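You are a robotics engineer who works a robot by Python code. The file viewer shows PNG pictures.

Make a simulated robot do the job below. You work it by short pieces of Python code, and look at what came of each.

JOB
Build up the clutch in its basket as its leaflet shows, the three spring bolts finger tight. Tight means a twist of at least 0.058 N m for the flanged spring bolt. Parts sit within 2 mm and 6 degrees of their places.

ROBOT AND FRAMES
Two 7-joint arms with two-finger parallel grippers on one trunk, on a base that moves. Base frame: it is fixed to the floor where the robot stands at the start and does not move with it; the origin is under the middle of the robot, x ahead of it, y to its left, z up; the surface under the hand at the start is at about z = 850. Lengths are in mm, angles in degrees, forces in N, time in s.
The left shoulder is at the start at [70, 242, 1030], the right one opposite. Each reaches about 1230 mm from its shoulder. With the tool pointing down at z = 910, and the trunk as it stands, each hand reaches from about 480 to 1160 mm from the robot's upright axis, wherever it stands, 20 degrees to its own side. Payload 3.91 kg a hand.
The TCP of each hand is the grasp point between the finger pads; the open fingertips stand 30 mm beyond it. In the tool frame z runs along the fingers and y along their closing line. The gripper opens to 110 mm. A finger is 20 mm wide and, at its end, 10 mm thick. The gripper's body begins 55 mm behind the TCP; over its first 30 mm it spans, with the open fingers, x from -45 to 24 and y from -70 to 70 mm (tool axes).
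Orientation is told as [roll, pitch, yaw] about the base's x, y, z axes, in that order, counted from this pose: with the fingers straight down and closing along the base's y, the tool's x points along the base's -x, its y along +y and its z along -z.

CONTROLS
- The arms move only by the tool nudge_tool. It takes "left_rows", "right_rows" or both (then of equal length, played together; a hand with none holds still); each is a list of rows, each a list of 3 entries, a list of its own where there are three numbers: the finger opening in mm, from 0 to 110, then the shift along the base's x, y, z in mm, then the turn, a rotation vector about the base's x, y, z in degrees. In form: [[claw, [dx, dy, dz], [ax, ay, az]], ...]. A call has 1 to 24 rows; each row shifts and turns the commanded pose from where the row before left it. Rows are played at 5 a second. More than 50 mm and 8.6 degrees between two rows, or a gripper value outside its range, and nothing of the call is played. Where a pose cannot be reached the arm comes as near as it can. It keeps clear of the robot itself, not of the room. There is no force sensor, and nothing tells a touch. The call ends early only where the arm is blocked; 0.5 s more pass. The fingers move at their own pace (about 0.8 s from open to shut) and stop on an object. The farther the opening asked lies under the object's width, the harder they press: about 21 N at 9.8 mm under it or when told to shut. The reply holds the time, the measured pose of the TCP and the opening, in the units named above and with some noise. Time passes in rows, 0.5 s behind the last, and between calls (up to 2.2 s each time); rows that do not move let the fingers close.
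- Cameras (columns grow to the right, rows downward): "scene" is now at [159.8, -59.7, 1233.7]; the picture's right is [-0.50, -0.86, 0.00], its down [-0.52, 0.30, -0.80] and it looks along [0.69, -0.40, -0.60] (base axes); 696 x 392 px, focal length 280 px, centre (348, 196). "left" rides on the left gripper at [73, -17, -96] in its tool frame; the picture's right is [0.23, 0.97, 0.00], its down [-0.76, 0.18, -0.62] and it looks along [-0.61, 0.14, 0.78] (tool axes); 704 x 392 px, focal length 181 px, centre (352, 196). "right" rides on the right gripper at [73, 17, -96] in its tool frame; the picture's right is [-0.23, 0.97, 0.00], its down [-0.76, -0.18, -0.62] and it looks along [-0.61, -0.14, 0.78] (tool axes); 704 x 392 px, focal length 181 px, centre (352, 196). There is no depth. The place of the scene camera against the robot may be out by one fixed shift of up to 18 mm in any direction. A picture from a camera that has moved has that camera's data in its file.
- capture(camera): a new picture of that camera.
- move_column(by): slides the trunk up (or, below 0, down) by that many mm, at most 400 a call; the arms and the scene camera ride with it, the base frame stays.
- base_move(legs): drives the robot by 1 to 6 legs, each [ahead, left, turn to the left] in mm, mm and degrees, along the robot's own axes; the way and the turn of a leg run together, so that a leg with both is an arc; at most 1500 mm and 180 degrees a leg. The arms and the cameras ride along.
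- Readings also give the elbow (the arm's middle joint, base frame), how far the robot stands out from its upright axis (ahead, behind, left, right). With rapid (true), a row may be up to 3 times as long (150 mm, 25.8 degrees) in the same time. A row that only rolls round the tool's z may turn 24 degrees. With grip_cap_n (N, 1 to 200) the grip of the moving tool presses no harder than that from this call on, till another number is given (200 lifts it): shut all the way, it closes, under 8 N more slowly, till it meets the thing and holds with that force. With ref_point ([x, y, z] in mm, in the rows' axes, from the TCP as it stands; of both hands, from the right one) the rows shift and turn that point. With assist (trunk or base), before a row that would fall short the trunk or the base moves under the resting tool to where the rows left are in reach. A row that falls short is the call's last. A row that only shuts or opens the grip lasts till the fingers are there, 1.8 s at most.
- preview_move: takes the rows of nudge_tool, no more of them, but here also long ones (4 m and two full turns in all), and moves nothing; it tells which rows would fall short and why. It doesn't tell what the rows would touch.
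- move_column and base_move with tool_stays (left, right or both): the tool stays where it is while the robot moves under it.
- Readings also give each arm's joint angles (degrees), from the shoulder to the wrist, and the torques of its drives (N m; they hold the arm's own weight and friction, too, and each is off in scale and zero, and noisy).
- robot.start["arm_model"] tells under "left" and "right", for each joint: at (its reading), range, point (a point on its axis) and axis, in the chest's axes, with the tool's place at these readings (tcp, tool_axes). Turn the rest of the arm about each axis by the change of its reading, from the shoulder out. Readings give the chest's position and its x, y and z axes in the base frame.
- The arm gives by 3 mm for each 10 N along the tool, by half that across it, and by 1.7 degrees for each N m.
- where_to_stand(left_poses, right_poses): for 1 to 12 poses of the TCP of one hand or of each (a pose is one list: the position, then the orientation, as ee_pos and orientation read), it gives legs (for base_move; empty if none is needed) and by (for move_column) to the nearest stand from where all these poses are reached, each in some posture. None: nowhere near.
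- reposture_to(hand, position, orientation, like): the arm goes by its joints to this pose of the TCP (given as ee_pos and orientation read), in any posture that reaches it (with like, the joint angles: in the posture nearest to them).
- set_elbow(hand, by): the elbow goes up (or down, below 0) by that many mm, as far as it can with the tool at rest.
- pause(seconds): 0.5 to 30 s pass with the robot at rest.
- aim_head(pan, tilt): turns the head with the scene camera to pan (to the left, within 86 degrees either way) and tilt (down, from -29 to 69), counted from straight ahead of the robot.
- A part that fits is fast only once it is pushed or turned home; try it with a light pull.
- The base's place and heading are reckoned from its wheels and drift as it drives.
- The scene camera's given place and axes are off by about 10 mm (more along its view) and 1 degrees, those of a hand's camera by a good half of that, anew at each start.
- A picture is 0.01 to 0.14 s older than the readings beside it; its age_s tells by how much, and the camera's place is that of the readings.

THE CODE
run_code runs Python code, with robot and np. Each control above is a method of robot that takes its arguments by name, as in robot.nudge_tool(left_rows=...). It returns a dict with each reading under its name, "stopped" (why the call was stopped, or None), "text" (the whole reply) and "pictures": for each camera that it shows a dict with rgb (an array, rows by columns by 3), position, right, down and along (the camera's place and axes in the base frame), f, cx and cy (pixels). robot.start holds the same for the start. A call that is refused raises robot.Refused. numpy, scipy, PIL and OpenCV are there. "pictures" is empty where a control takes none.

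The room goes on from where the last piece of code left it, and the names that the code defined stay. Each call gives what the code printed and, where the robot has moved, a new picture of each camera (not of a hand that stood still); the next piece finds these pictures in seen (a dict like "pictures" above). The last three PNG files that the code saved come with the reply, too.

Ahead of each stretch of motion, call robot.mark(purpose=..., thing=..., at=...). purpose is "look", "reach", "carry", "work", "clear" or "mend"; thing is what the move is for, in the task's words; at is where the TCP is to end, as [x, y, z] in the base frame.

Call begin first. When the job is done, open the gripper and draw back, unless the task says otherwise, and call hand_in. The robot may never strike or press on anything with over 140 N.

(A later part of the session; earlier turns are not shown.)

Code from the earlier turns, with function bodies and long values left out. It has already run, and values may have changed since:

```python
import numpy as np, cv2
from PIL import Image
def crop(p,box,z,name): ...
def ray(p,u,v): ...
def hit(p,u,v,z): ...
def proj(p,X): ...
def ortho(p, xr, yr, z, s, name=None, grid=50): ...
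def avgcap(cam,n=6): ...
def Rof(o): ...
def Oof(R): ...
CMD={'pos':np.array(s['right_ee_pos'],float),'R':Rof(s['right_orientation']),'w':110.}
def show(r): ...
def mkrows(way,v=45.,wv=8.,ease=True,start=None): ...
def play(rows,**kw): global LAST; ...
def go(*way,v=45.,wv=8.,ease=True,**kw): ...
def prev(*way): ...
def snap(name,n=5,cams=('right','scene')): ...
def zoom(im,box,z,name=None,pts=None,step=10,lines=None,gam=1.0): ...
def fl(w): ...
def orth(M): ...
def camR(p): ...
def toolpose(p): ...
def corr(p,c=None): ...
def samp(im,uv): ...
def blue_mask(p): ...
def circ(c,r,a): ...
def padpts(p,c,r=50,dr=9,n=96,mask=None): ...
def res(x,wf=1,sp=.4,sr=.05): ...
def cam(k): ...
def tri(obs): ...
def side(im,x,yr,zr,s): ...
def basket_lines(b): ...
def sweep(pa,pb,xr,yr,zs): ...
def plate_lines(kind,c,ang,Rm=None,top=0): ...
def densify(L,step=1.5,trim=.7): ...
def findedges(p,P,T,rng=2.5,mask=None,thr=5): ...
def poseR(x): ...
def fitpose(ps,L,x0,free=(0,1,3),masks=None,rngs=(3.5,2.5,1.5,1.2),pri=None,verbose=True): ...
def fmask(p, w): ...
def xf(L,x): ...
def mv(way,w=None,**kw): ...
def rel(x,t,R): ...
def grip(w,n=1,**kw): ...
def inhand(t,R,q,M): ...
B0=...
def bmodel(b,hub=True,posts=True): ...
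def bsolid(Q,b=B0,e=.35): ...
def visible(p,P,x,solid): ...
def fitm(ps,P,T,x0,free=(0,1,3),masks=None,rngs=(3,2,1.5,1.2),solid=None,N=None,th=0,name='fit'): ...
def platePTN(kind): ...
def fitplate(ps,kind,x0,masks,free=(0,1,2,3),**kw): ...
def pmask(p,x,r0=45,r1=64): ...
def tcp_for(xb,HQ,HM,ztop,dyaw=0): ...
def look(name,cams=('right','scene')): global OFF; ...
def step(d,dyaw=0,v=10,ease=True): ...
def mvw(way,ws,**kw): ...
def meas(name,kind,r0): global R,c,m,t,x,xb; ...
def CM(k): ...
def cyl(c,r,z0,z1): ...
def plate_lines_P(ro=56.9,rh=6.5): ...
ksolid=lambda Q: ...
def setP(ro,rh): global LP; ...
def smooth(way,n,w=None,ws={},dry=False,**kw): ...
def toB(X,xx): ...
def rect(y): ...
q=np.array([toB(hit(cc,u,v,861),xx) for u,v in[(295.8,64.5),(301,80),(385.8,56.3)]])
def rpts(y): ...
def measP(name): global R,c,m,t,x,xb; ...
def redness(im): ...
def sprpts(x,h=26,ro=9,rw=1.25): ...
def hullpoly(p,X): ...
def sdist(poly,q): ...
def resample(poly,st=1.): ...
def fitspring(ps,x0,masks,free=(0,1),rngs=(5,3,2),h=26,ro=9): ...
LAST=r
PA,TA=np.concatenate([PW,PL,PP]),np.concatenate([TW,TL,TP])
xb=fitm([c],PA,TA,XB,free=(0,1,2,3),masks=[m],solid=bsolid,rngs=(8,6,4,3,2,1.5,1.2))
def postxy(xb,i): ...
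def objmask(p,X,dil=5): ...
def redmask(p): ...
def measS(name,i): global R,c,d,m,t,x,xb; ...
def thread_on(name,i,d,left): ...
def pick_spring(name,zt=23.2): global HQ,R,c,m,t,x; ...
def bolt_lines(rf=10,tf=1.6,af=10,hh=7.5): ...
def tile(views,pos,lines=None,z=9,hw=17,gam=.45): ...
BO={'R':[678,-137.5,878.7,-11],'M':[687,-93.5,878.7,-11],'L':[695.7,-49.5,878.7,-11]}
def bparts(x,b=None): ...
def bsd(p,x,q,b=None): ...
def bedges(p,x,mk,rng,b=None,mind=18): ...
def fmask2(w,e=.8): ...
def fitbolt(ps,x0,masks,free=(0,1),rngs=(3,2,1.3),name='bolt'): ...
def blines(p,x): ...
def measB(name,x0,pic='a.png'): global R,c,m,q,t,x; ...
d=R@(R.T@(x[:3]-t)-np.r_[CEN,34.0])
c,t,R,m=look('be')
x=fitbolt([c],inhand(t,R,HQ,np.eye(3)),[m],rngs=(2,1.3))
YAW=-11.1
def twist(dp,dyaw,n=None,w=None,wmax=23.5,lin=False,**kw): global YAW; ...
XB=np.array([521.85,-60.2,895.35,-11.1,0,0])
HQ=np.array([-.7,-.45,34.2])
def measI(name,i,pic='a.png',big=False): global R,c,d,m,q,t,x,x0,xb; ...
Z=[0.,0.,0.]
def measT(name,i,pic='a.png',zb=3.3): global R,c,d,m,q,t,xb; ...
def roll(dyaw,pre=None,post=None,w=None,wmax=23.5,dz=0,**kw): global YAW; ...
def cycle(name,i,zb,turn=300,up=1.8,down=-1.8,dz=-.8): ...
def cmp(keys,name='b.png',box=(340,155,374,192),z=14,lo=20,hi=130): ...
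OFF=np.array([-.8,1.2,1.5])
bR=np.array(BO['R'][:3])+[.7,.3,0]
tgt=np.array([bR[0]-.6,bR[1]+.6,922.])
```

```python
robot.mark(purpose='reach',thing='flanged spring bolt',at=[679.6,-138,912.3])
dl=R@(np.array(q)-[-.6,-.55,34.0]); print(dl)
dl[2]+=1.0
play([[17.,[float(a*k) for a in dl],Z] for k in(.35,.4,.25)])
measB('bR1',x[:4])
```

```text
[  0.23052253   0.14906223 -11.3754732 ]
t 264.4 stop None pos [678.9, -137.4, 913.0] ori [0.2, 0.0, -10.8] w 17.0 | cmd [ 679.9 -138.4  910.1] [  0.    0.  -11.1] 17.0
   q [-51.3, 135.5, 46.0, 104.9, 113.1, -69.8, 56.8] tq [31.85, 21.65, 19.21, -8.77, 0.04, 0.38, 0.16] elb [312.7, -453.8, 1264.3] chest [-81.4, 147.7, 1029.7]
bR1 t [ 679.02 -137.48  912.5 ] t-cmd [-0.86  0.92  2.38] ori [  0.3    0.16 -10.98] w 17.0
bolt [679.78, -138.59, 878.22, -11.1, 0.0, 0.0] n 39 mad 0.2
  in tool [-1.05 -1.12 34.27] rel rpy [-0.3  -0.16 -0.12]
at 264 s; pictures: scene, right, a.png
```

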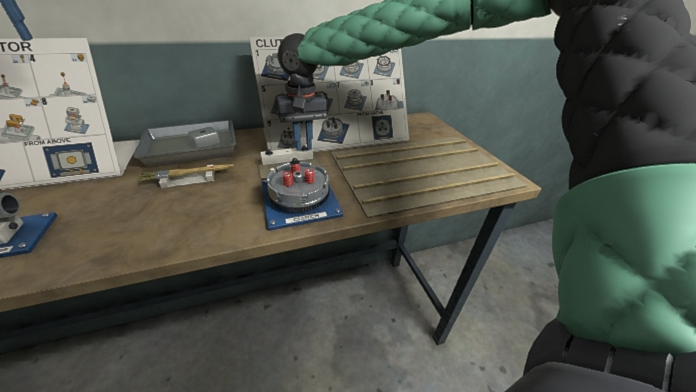

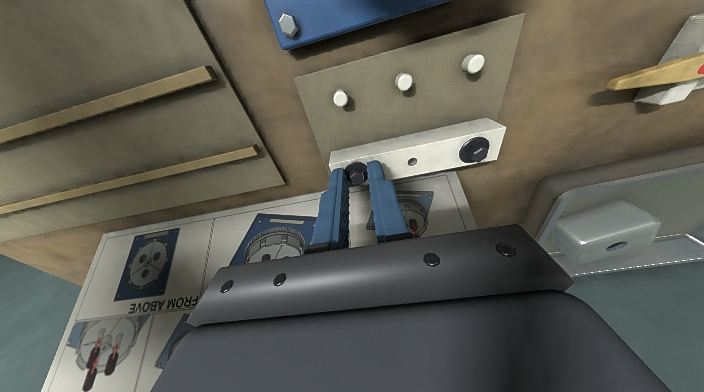

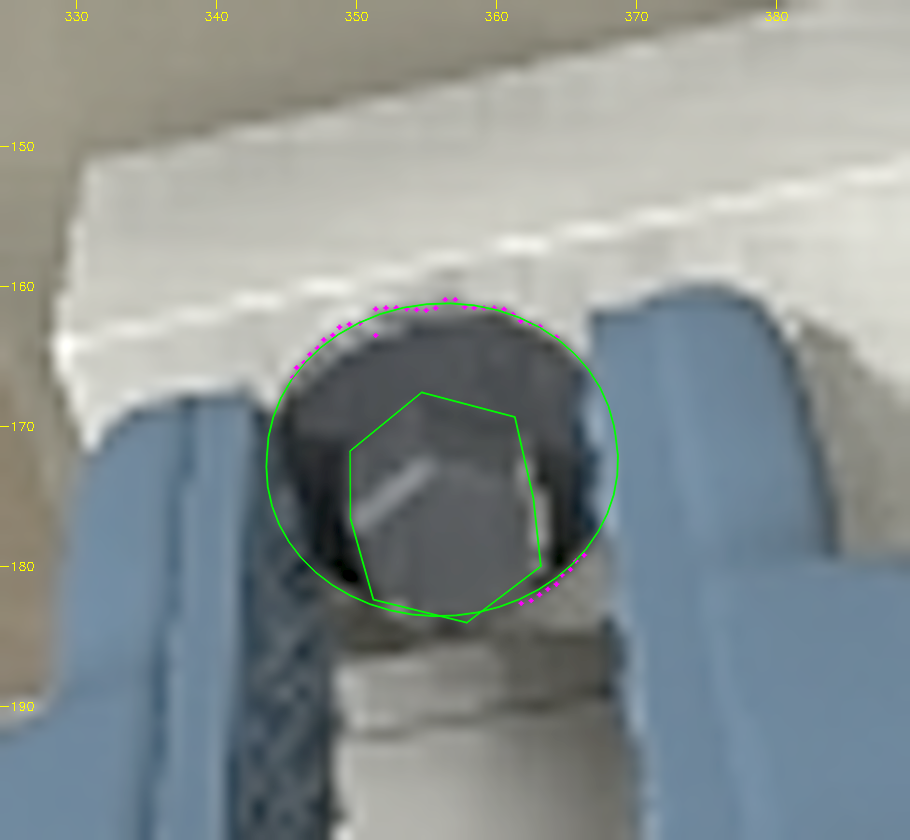

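```python
dl=R@(np.array(q)-[-.6,-.55,q[2]])*.7
play([[12.,[float(dl[0]),float(dl[1]),0.],Z]]+[[0.,Z,Z]]*4)
measB('bR2',x[:4],'b.png')
P2=postxy(XB,2); print(P2)
if 9.8<LAST['right_width']<10.9:
    robot.mark(purpose='carry',thing='flanged spring bolt',at=[float(P2[0]),float(P2[1]),964.5])
    p0=CMD['pos']+OFF
    smooth([(p0+[0,0,18],-11.1),(p0+[-1,0,36],-11.1),((650,-128,980),-11.1),((590,-108,990),-11.1)],10)
    c,t,R,m=look('bR3'); x0=inhand(t,R,HQ,np.eye(3))
    zoom(c,(325,135,390,200),14,'a.png',lines=blines(c,x0),gam=.6)
```

```text
t 265.7 stop None pos [678.6, -136.1, 912.7] ori [0.1, 0.0, -10.8] w 10.3 | cmd [ 680.1 -138.9  910.1] [  0.    0.  -11.1] 0.0
   q [-51.3, 135.6, 45.9, 104.8, 113.0, -69.9, 56.8] tq [31.44, 21.89, 19.48, -7.83, -0.28, 0.51, 0.23] elb [314.0, -453.3, 1266.2] chest [-81.5, 147.8, 1029.7]
bR2 t [ 678.75 -136.93  912.22] t-cmd [-1.37  1.92  2.1 ] ori [  0.19  -0.   -10.97] w 10.3
bolt [679.11, -137.43, 878.22, -11.1, 0.0, 0.0] n 19 mad 0.08
  in tool [-0.45 -0.54 34.  ] rel rpy [-0.19  0.   -0.13]
[504.75824361 -79.7926482  925.05      ]
t 268.1 stop None pos [591.3, -107.2, 989.8] ori [0.3, -0.2, -10.9] w 10.3 | cmd [ 590.8 -109.2  988.5] [  0.    0.  -11.1] 0.0
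   q [-42.5, 132.5, 48.1, 115.4, 115.9, -74.6, 63.8] tq [28.56, 24.6, 19.71, -9.29, 0.03, 0.38, 0.05] elb [255.3, -475.2, 1298.7] chest [-80.4, 147.1, 1031.2]
bR3 t [ 591.66 -107.78  989.79] t-cmd [0.86 1.42 1.29] ori [  0.21  -0.11 -11.06] w 10.3
at 268 s; pictures: scene, right, b.png, a.png
```

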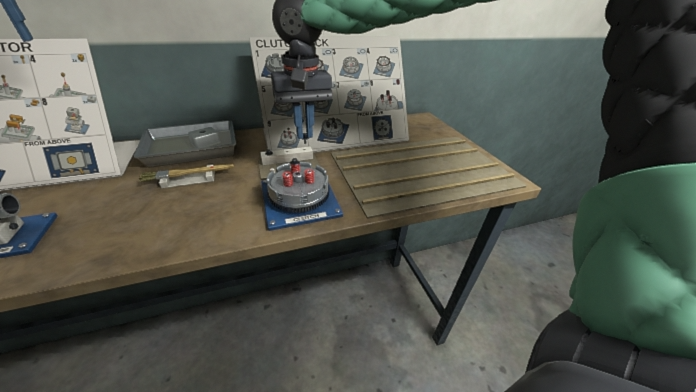

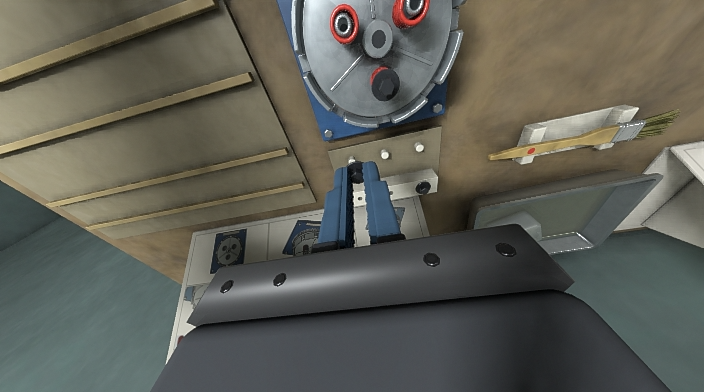

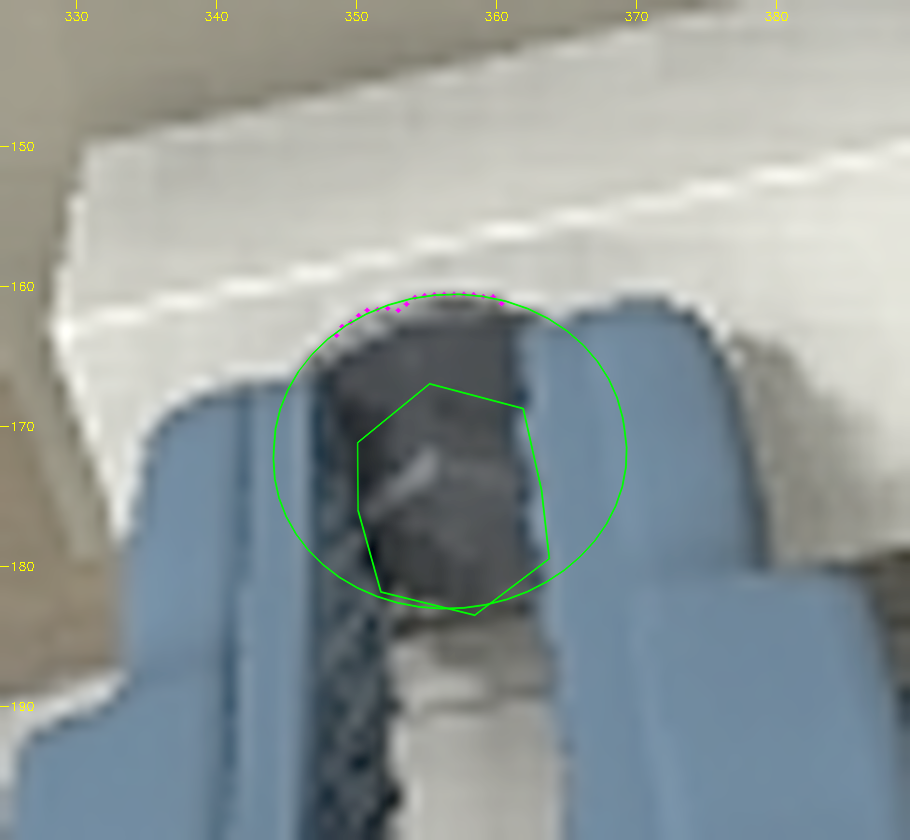

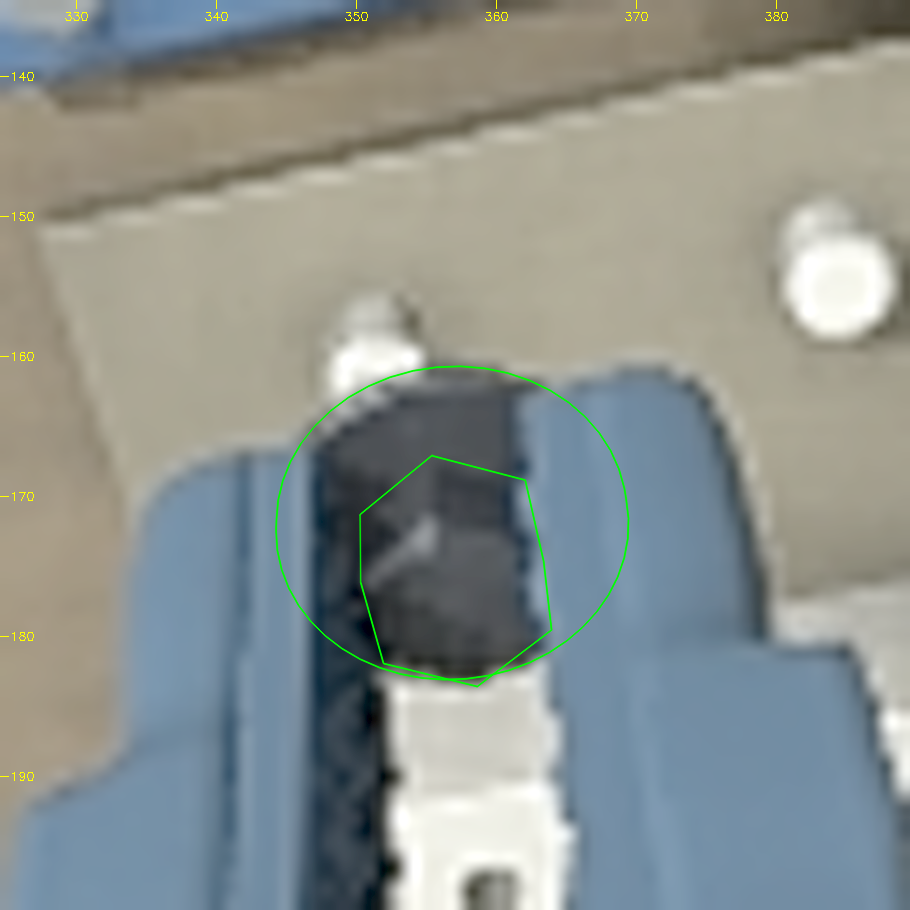

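```python
tg=np.array([P2[0],P2[1],P2[2]+34.2+24.0]); OFF=np.array([-.8,1.2,1.5])
Rf=Rof([0,0,228.9]); tg[:2]-=(Rf@HQ)[:2]
dp=tg-OFF-CMD['pos']; print(dp)
n=13; wt=np.ones(n); wt[0]=wt[-1]=.5; wt/=wt.sum()
rows=[[0.,[float(a*k) for a in dp],[0.,0.,float(240*k)]] for k in wt]+[[0.,[0,0,-24.],Z]]+[[0.,Z,[0,0,-34.]]]*10
pr=robot.preview_move(right_rows=rows)['text']; print(pr)
```

```text
[-84.44249019  28.43902731  -6.75      ]
every row is in reach
at 268 s; pictures: scene
```

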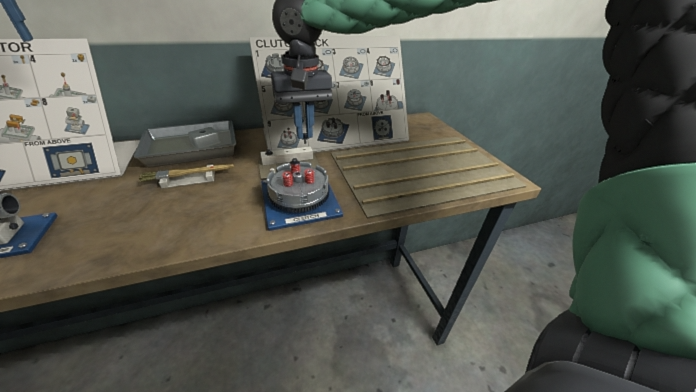

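```python
twist(dp,240,n=13,rapid=True)
measI('bR4',2,big=True); print(YAW)
```

```text
t 271.3 stop None pos [505.9, -79.0, 982.4] ori [0.0, -0.1, -130.9] w 10.3 | cmd [506.4 -80.8 981.7] [   0.     0.  -131.1] 0.0
   q [-50.7, 125.7, 62.7, 126.4, 110.8, -82.1, -163.8] tq [25.85, 21.29, 19.62, -7.21, -0.01, 0.44, 0.29] elb [258.1, -514.4, 1235.7] chest [-80.6, 147.2, 1030.8]
    right joints allow a turn about the tool's z of: [350.0, -10.0]
bR4 t [505.71 -79.09 982.71] t-cmd [-0.65  1.67  0.96] ori [-2.0000e-02 -1.6000e-01 -1.3094e+02] w 10.3
fit [519.97, -59.34, 895.29, -11.1, 0.0, 0.0] n 382 mad 0.2
post - flange top [ -1.96   0.45 -23.52] post in tool [-1.57 -2.21 57.73]
228.9
at 271 s; pictures: scene, right, a.png, b.png
```

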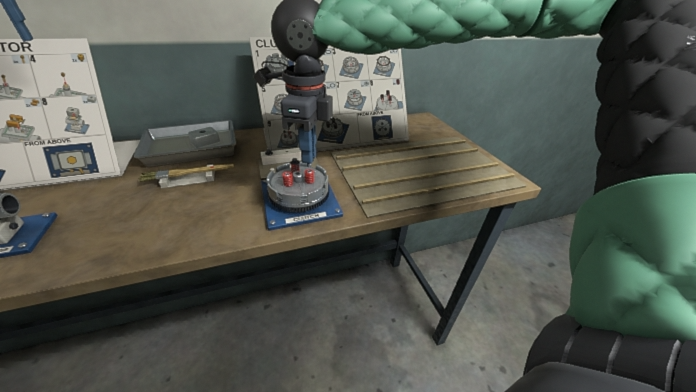

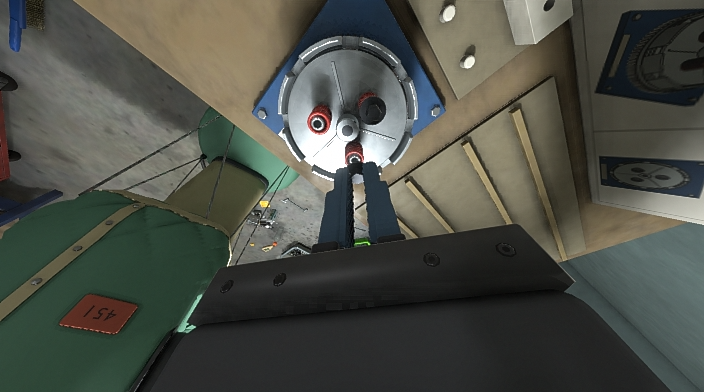

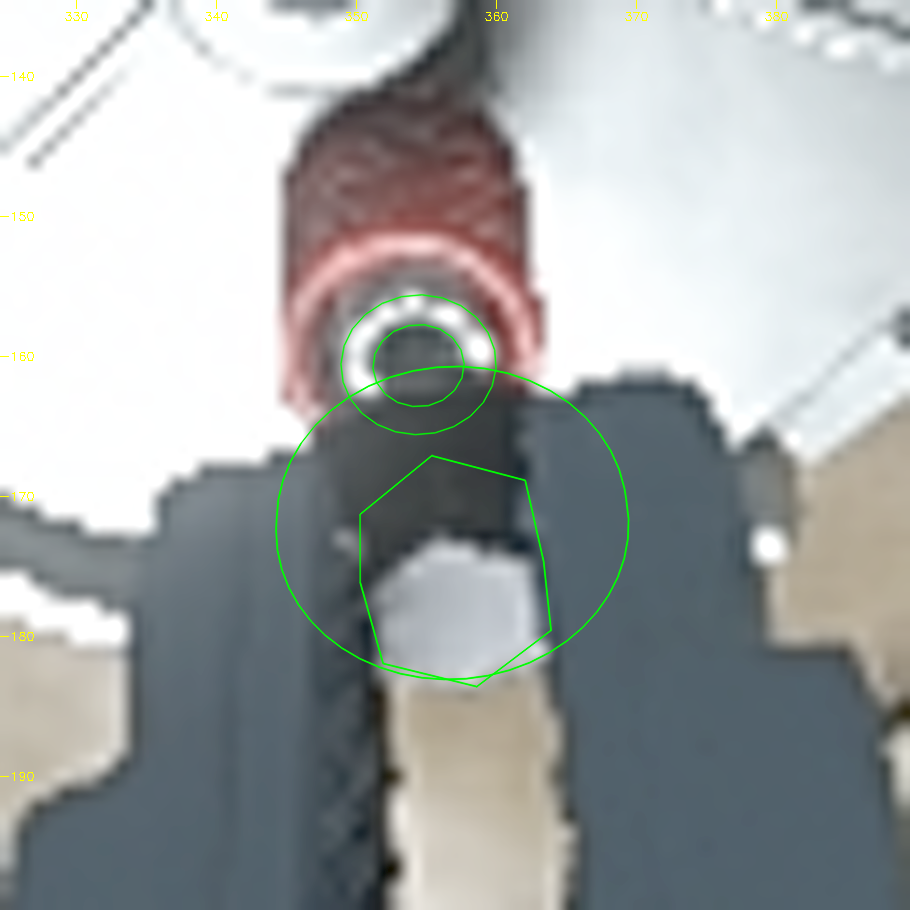

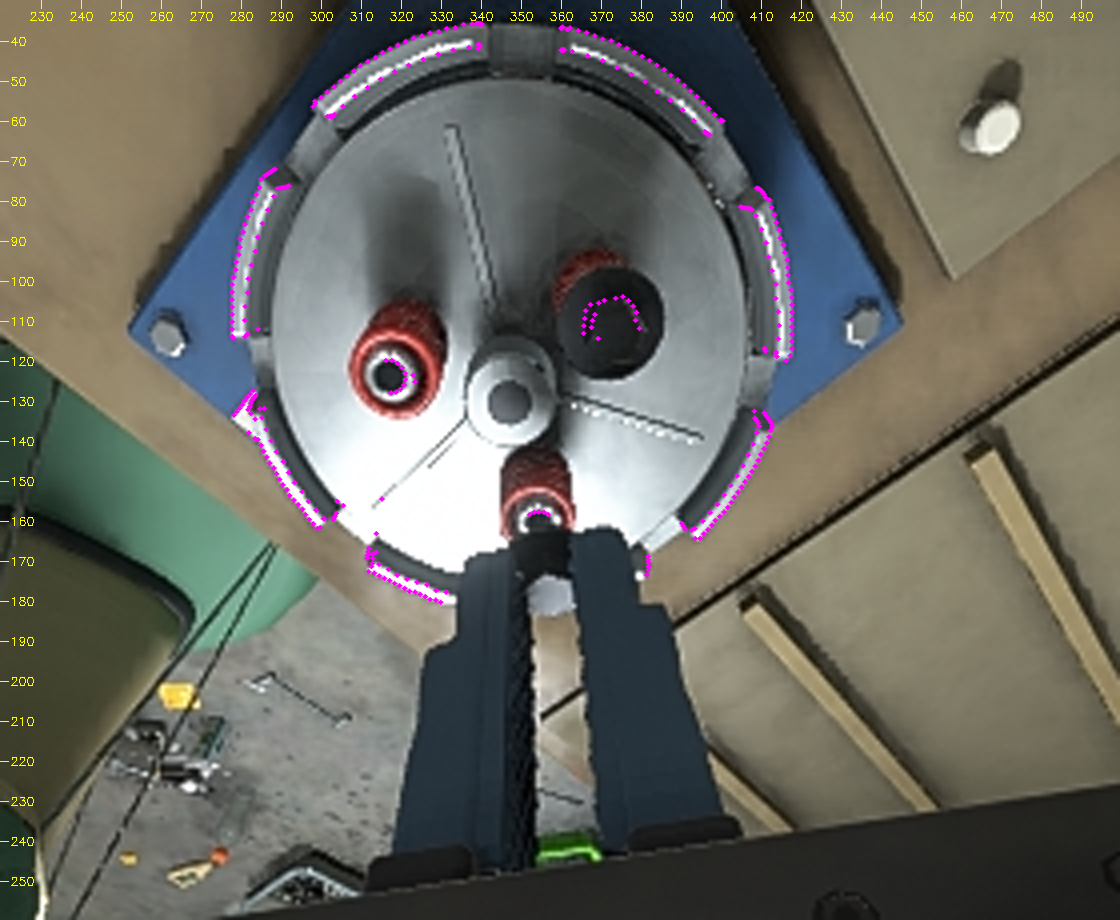

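```python
dl=np.array([d[0],d[1],d[2]+16.8])
play([[0.,[float(a*k) for a in dl],Z] for k in(.4,.4,.2)])
measI('bR5',2)
```

```text
t 272.3 stop None pos [501.4, -80.1, 975.5] ori [0.0, -0.2, -131.0] w 10.3 | cmd [504.4 -80.3 975. ] [   0.     0.  -131.1] 0.0
   q [-50.9, 125.6, 62.2, 126.9, 110.2, -81.5, -163.3] tq [24.87, 21.49, 18.92, -7.44, -0.23, 0.31, 0.21] elb [255.1, -516.1, 1230.7] chest [-80.7, 147.0, 1030.8]
bR5 t [501.65 -79.63 975.64] t-cmd [-2.76  0.68  0.61] ori [-1.0000e-02 -6.0000e-02 -1.3114e+02] w 10.3
fit [518.88, -59.16, 893.27, -11.1, 0.0, 0.0] n 339 mad 0.51
post - flange top [  0.97   1.13 -18.47] post in tool [ 0.81 -0.45 52.67]
at 272 s; pictures: scene, right, a.png
```

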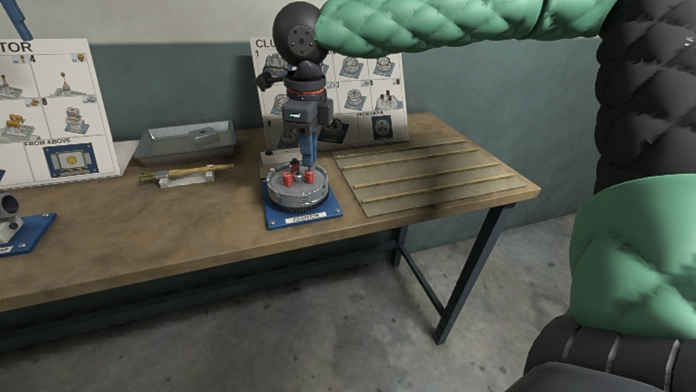

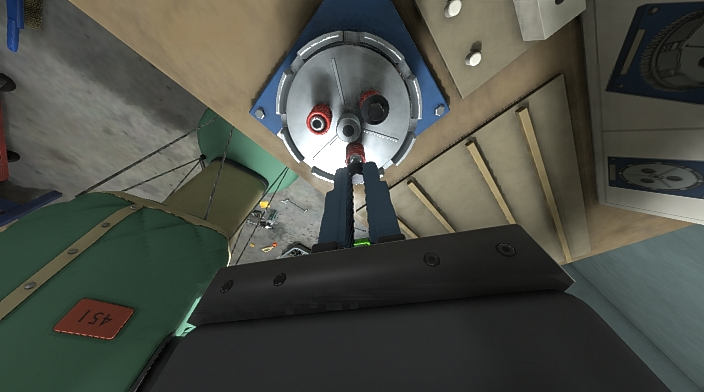

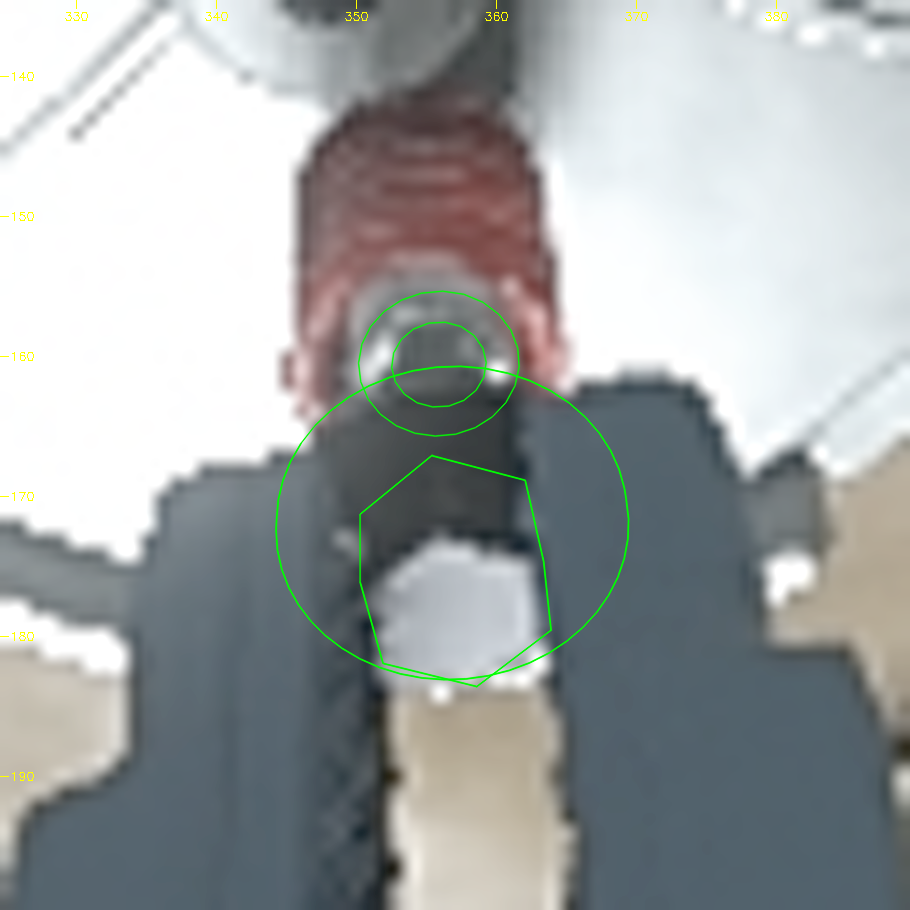

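```python
DONE=[0]
def xb0(yaw):
    # camera-frame bias of the basket centre turns with the wrist
    a=np.radians(yaw); return np.array([521.0+1.3*np.cos(a-.35),-59.9+.9*np.sin(a)*0.6,895.5,-11.1])
def fitB(c,mk,yaw):
    for j in DONE: mk=mk|objmask(c,np.concatenate(bparts(np.r_[postxy(xb0(yaw),j)+[0,0,1.5],0,0,0])),5)
    best=None
    import io,contextlib
    for dx,dy in((0,0),(-1.2,0),(1.2,0),(0,1.2),(0,-1.2)):
        s=xb0(yaw)+[dx,dy,0,0]; f=io.StringIO()
        with contextlib.redirect_stdout(f): xb=fitm([c],PA,TA,s,free=(0,1,2),masks=[mk],solid=bsolid,rngs=(3,2,1.5,1.2))
        tx=f.getvalue().split(); mad=float(tx[-1]); n=int(tx[-3]); sc=mad/n
        if best is None or sc<best[0]: best=(sc,xb,f.getvalue().strip(),fitm.E)
    print(best[2]); fitm.E=best[3]; return best[1]
def measI(name,i,pic='a.png',big=False):
    global c,t,R,m,x,xb,d,q,x0
    c,t,R,m=look(name); w=LAST['right_width']
    x0=inhand(t,R,HQ,np.eye(3))
    mb=objmask(c,np.concatenate(bparts(x0)),5)
    xb=fitB(c,m|redmask(c)|mb,YAW); E=fitm.E[0][1]
    d=postxy(xb,i)-x0[:3]; q=R.T@(postxy(xb,i)-t); print('post - flange top',d.round(2),'post in tool',q.round(2))
    zoom(c,(325,135,390,200),14,pic,lines=blines(c,x0)+[proj(c,l) for l in xf(bmodel(B0,hub=False)[-6:],xb)],gam=.6)
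    if big: zoom(c,(220,30,500,260),4,'b.png',pts=E)
def measT(name,i,pic='a.png',zb=3.3):
    global c,t,R,m,xb,d,q
    c,t,R,m=look(name); w=LAST['right_width']
    x0=np.r_[postxy(xb0(YAW),i)+[0,0,zb],0,0,0]; mb=objmask(c,np.concatenate(bparts(x0)),9)
    xb=fitB(c,m|redmask(c)|mb,YAW)
    q=R.T@(postxy(xb,i)-t); print('post in tool',q.round(2))
    x0=np.r_[postxy(xb,i)+[0,0,zb],Oof(R)[2],0,0]
    A=zoom(c,(335,148,380,195),12,lines=blines(c,x0),gam=.6); Bq=zoom(c,(335,148,380,195),12,gam=.6)
    Image.fromarray(np.hstack([A,Bq])).save(pic)
measI('bR5',2,big=True)
```

```text
bR5 t [501.65 -79.63 975.64] t-cmd [-2.76  0.68  0.61] ori [-1.0000e-02 -6.0000e-02 -1.3114e+02] w 10.3
fit [518.43, -59.28, 895.15, -11.1, 0.0, 0.0] n 358 mad 0.19
post - flange top [  0.52   1.01 -16.59] post in tool [ 0.42 -0.72 50.79]
at 272 s; pictures: a.png, b.png
```

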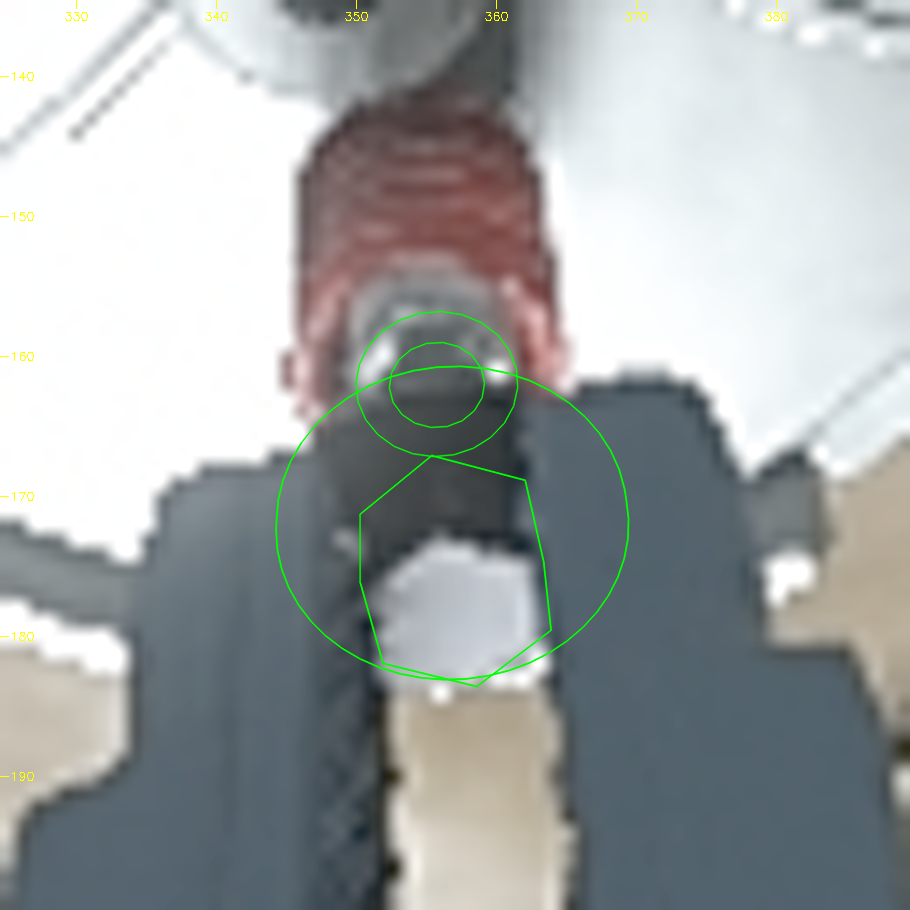

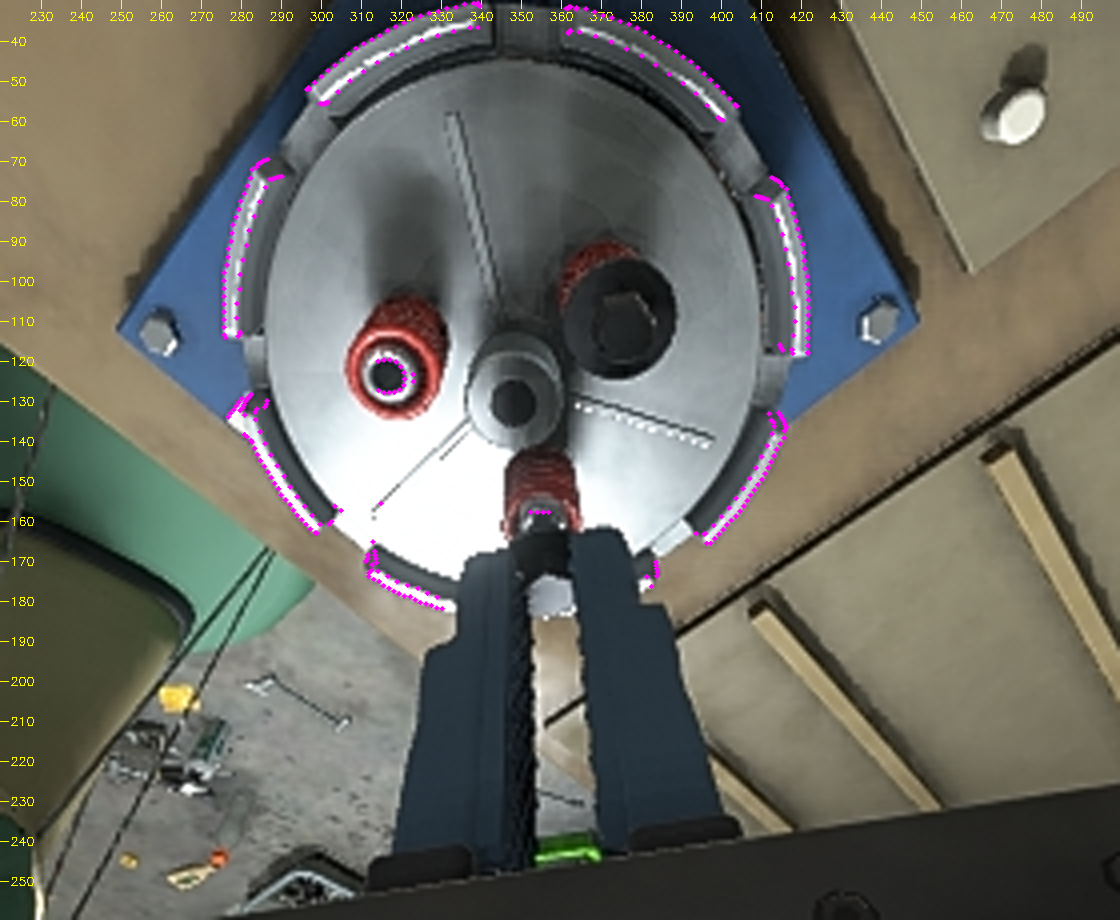

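```python
play([[0.,[float(d[0]*.9),float(d[1]*.9),-.3],Z],[0.,[0,0,-1.2],Z]])
measI('bR6',2)
```

```text
t 272.9 stop None pos [504.1, -78.9, 974.7] ori [0.0, -0.2, -131.1] w 10.3 | cmd [504.9 -79.4 973.5] [   0.     0.  -131.1] 0.0
   q [-51.0, 125.8, 62.2, 126.8, 110.1, -81.4, -163.3] tq [25.44, 22.18, 18.89, -7.44, -0.28, 0.56, 0.17] elb [258.2, -512.7, 1234.3] chest [-80.6, 147.2, 1030.8]
bR6 t [503.41 -79.04 974.9 ] t-cmd [-1.46  0.36  1.37] ori [-4.0000e-02 -1.5000e-01 -1.3118e+02] w 10.3
fit [518.89, -60.41, 895.85, -11.1, 0.0, 0.0] n 361 mad 0.17
post - flange top [ -0.73  -0.69 -15.15] post in tool [-1.66 -0.54 49.36]
at 273 s; pictures: scene, a.png
```

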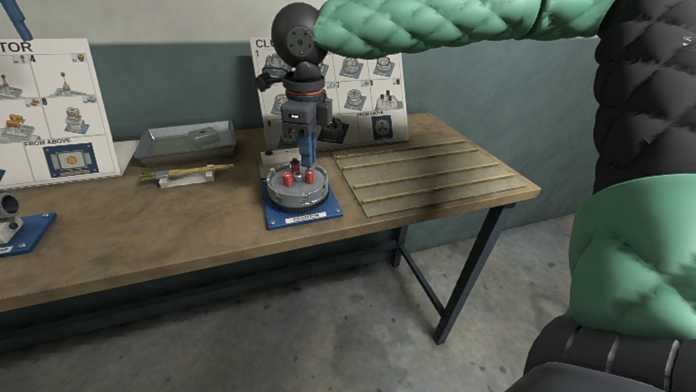

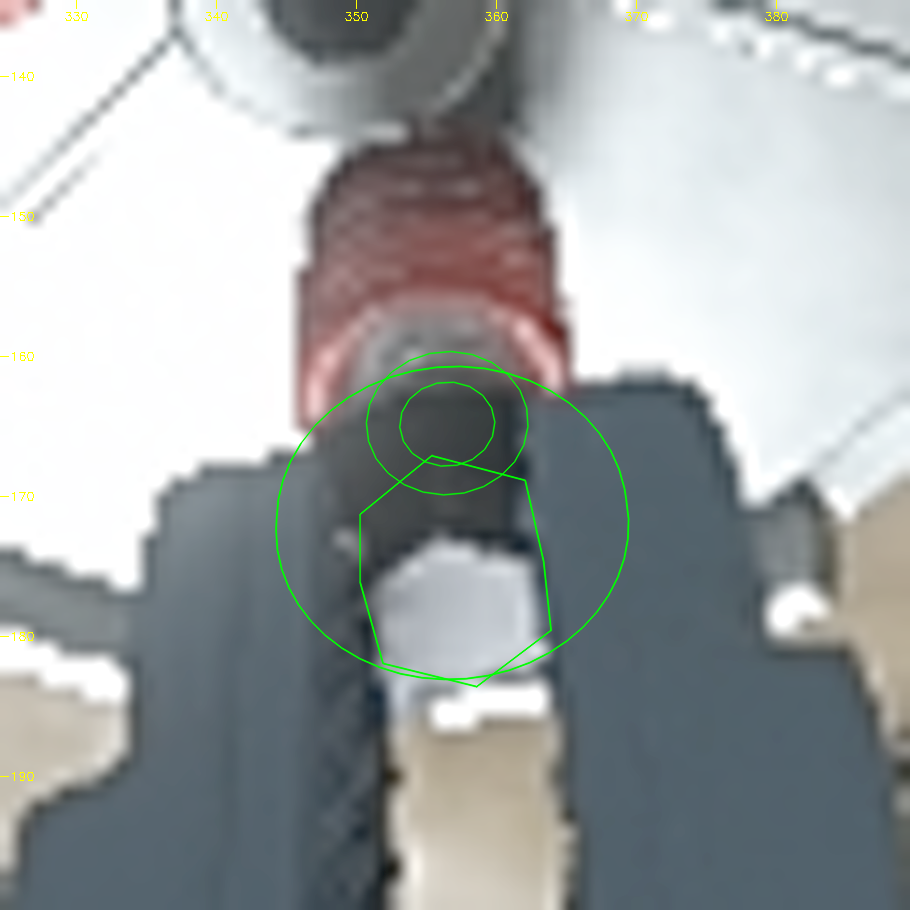

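```python
play([[0.,[float(d[0]*.45),float(d[1]*.45),-.4],Z],[0.,[0,0,-1.6],Z],[0.,[0,0,-2.],Z]])
measI('bR7',2)
```

```text
t 273.8 stop None pos [502.8, -78.5, 972.0] ori [0.0, -0.3, -131.1] w 10.3 | cmd [504.5 -79.7 969.5] [   0.     0.  -131.1] 0.0
   q [-51.1, 125.8, 62.0, 126.9, 109.9, -81.2, -163.3] tq [24.76, 21.4, 17.67, -6.25, -0.25, 0.82, 0.17] elb [258.2, -512.7, 1234.3] chest [-80.9, 147.0, 1030.8]
bR7 t [502.28 -79.37 971.99] t-cmd [-2.26  0.33  2.46] ori [-1.100e-01 -2.700e-01 -1.311e+02] w 10.3
fit [518.35, -60.07, 895.43, -11.1, 0.0, 0.0] n 356 mad 0.19
post - flange top [ -0.07   0.02 -12.66] post in tool [-0.67 -0.49 46.86]
at 274 s; pictures: scene, a.png
```

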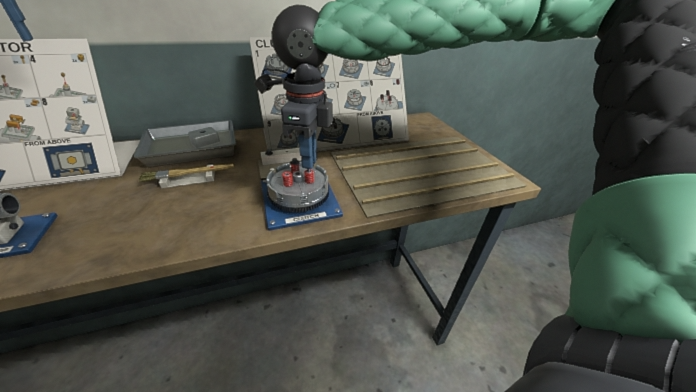

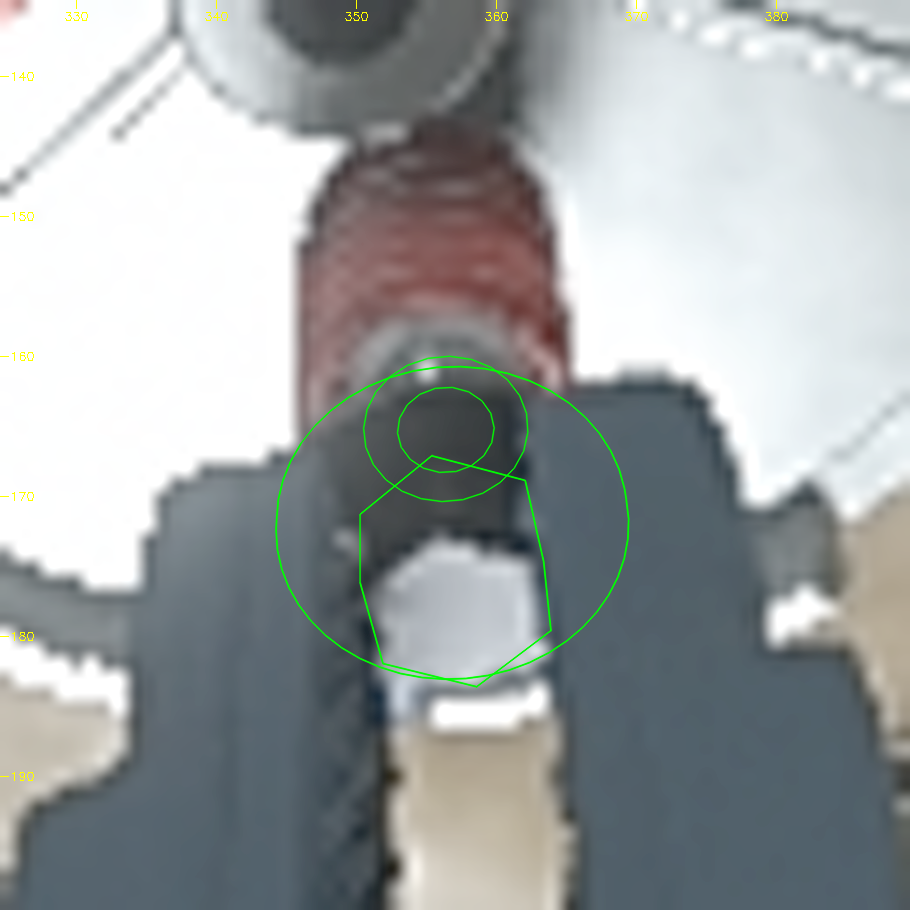

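```python
play([[0.,[0,0,-2.4],Z],[0.,[0,0,-2.4],Z],[0.,[0,0,-2.],Z],[0.,[0,0,-1.2],Z]])
measI('bR8',2)
```

```text
t 275.0 stop None pos [503.6, -78.4, 963.9] ori [0.2, -0.4, -131.1] w 10.3 | cmd [504.5 -79.7 961.5] [   0.     0.  -131.1] 0.0
   q [-52.1, 125.9, 62.3, 127.1, 109.0, -81.3, -162.7] tq [24.3, 24.41, 19.97, -6.19, 0.46, 2.42, 0.26] elb [259.5, -516.7, 1227.0] chest [-81.3, 145.9, 1030.7]
bR8 t [503.99 -78.21 964.24] t-cmd [-0.55  1.5   2.71] ori [   0.18   -0.41 -131.23] w 10.3
fit [520.36, -59.14, 895.41, -11.1, 0.0, 0.0] n 355 mad 0.2
post - flange top [ 0.15 -0.04 -4.94] post in tool [-0.59 -0.32 39.13]
at 275 s; pictures: scene, right, a.png
```

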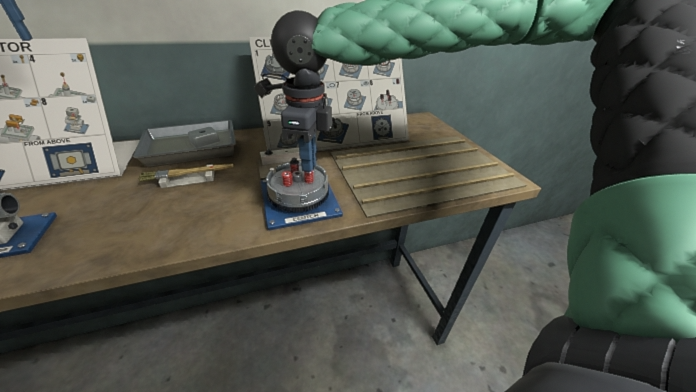

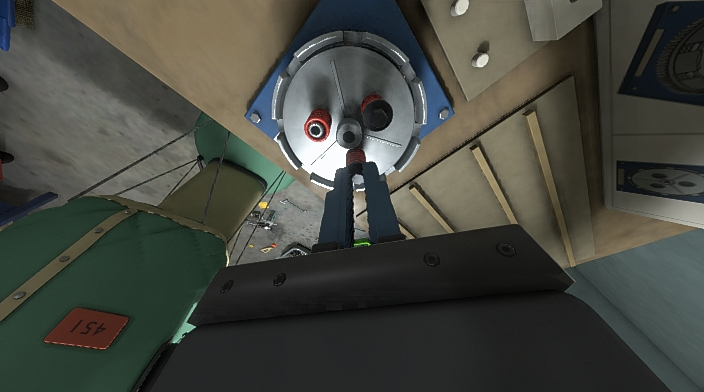

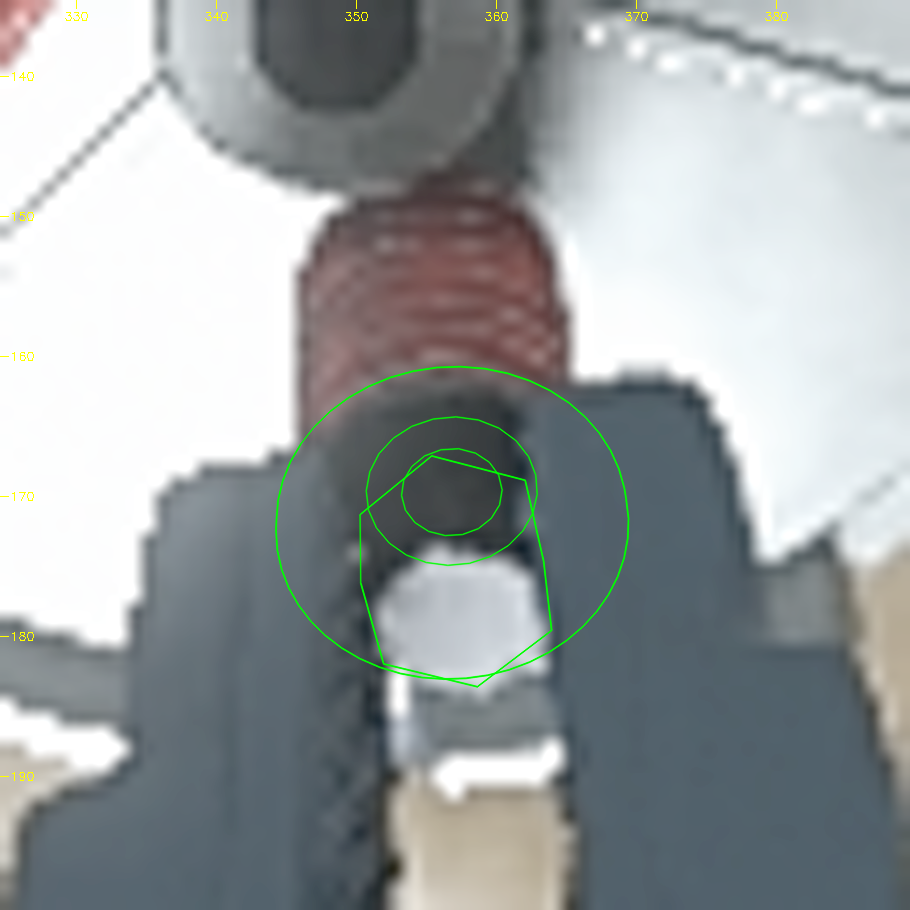

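```python
robot.mark(purpose='work',thing='flanged spring bolt',at=[504,-79,962])
roll(-330,wmax=21,dz=-.2)
measT('r1',2,'a.png',zb=4.3); print(YAW)
```

```text
t 279.0 stop None pos [503.2, -77.8, 963.4] ori [0.4, -0.1, -101.1] w 9.2 | cmd [504.5 -79.7 961.3] [   0.     0.  -101.1] 0.0
   q [-30.9, 138.1, 35.2, 127.4, 119.7, -62.4, 158.8] tq [23.68, 25.84, 15.45, -7.2, 0.8, 0.72, 0.01] elb [218.6, -443.2, 1369.9] chest [-80.0, 147.3, 1030.3]
r1 t [503.49 -78.08 963.21] t-cmd [-1.05  1.63  1.88] ori [ 3.3000e-01 -8.0000e-02 -1.0118e+02] w 9.2
fit [519.93, -59.82, 895.78, -11.1, 0.0, 0.0] n 379 mad 0.23
post in tool [-1.38 -0.61 37.72]
-101.1
at 279 s; pictures: scene, right, a.png
```

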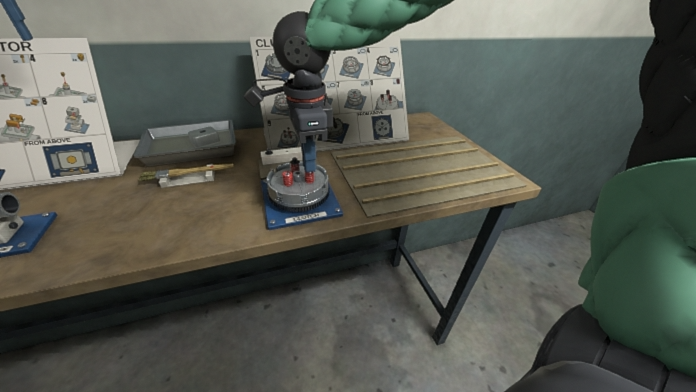

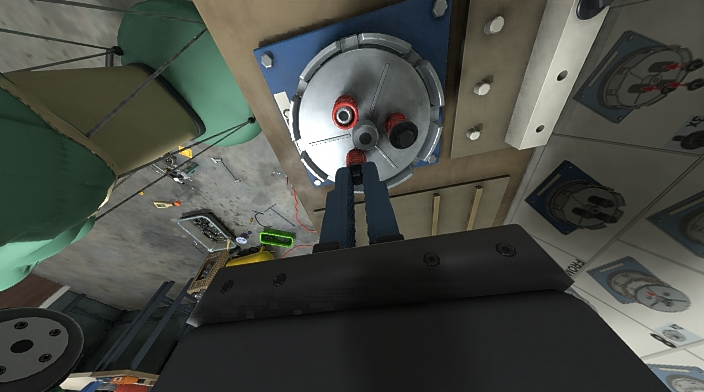

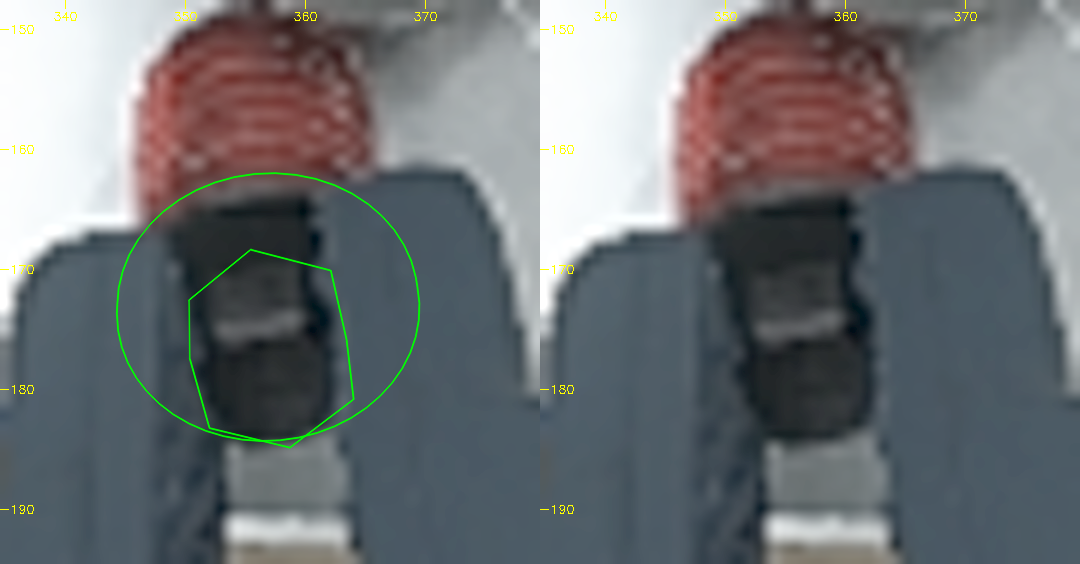

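```python
roll(330,pre=[[19.,[0,0,1.5],Z],[19.,[0,0,1.5],Z]],w=19)
measT('r2_0',2,'a.png',zb=4.3); print(YAW)
```

```text
t 283.2 stop None pos [503.3, -77.6, 965.9] ori [0.4, -0.1, -130.7] w 19.2 | cmd [504.5 -79.7 964.3] [   0.     0.  -131.1] 19.0
   q [-51.7, 125.8, 61.9, 127.3, 109.0, -80.7, -163.1] tq [25.6, 21.88, 19.1, -6.1, -0.04, 0.22, 0.3] elb [261.6, -515.4, 1231.4] chest [-80.5, 147.4, 1029.9]
r2_0 t [504.03 -77.54 965.66] t-cmd [-0.51  2.16  1.33] ori [ 3.1000e-01  7.0000e-02 -1.3072e+02] w 19.2
fit [520.19, -59.68, 895.61, -11.1, 0.0, 0.0] n 354 mad 0.17
post in tool [-1.97  0.2  40.35]
228.9
at 283 s; pictures: scene, right, a.png
```

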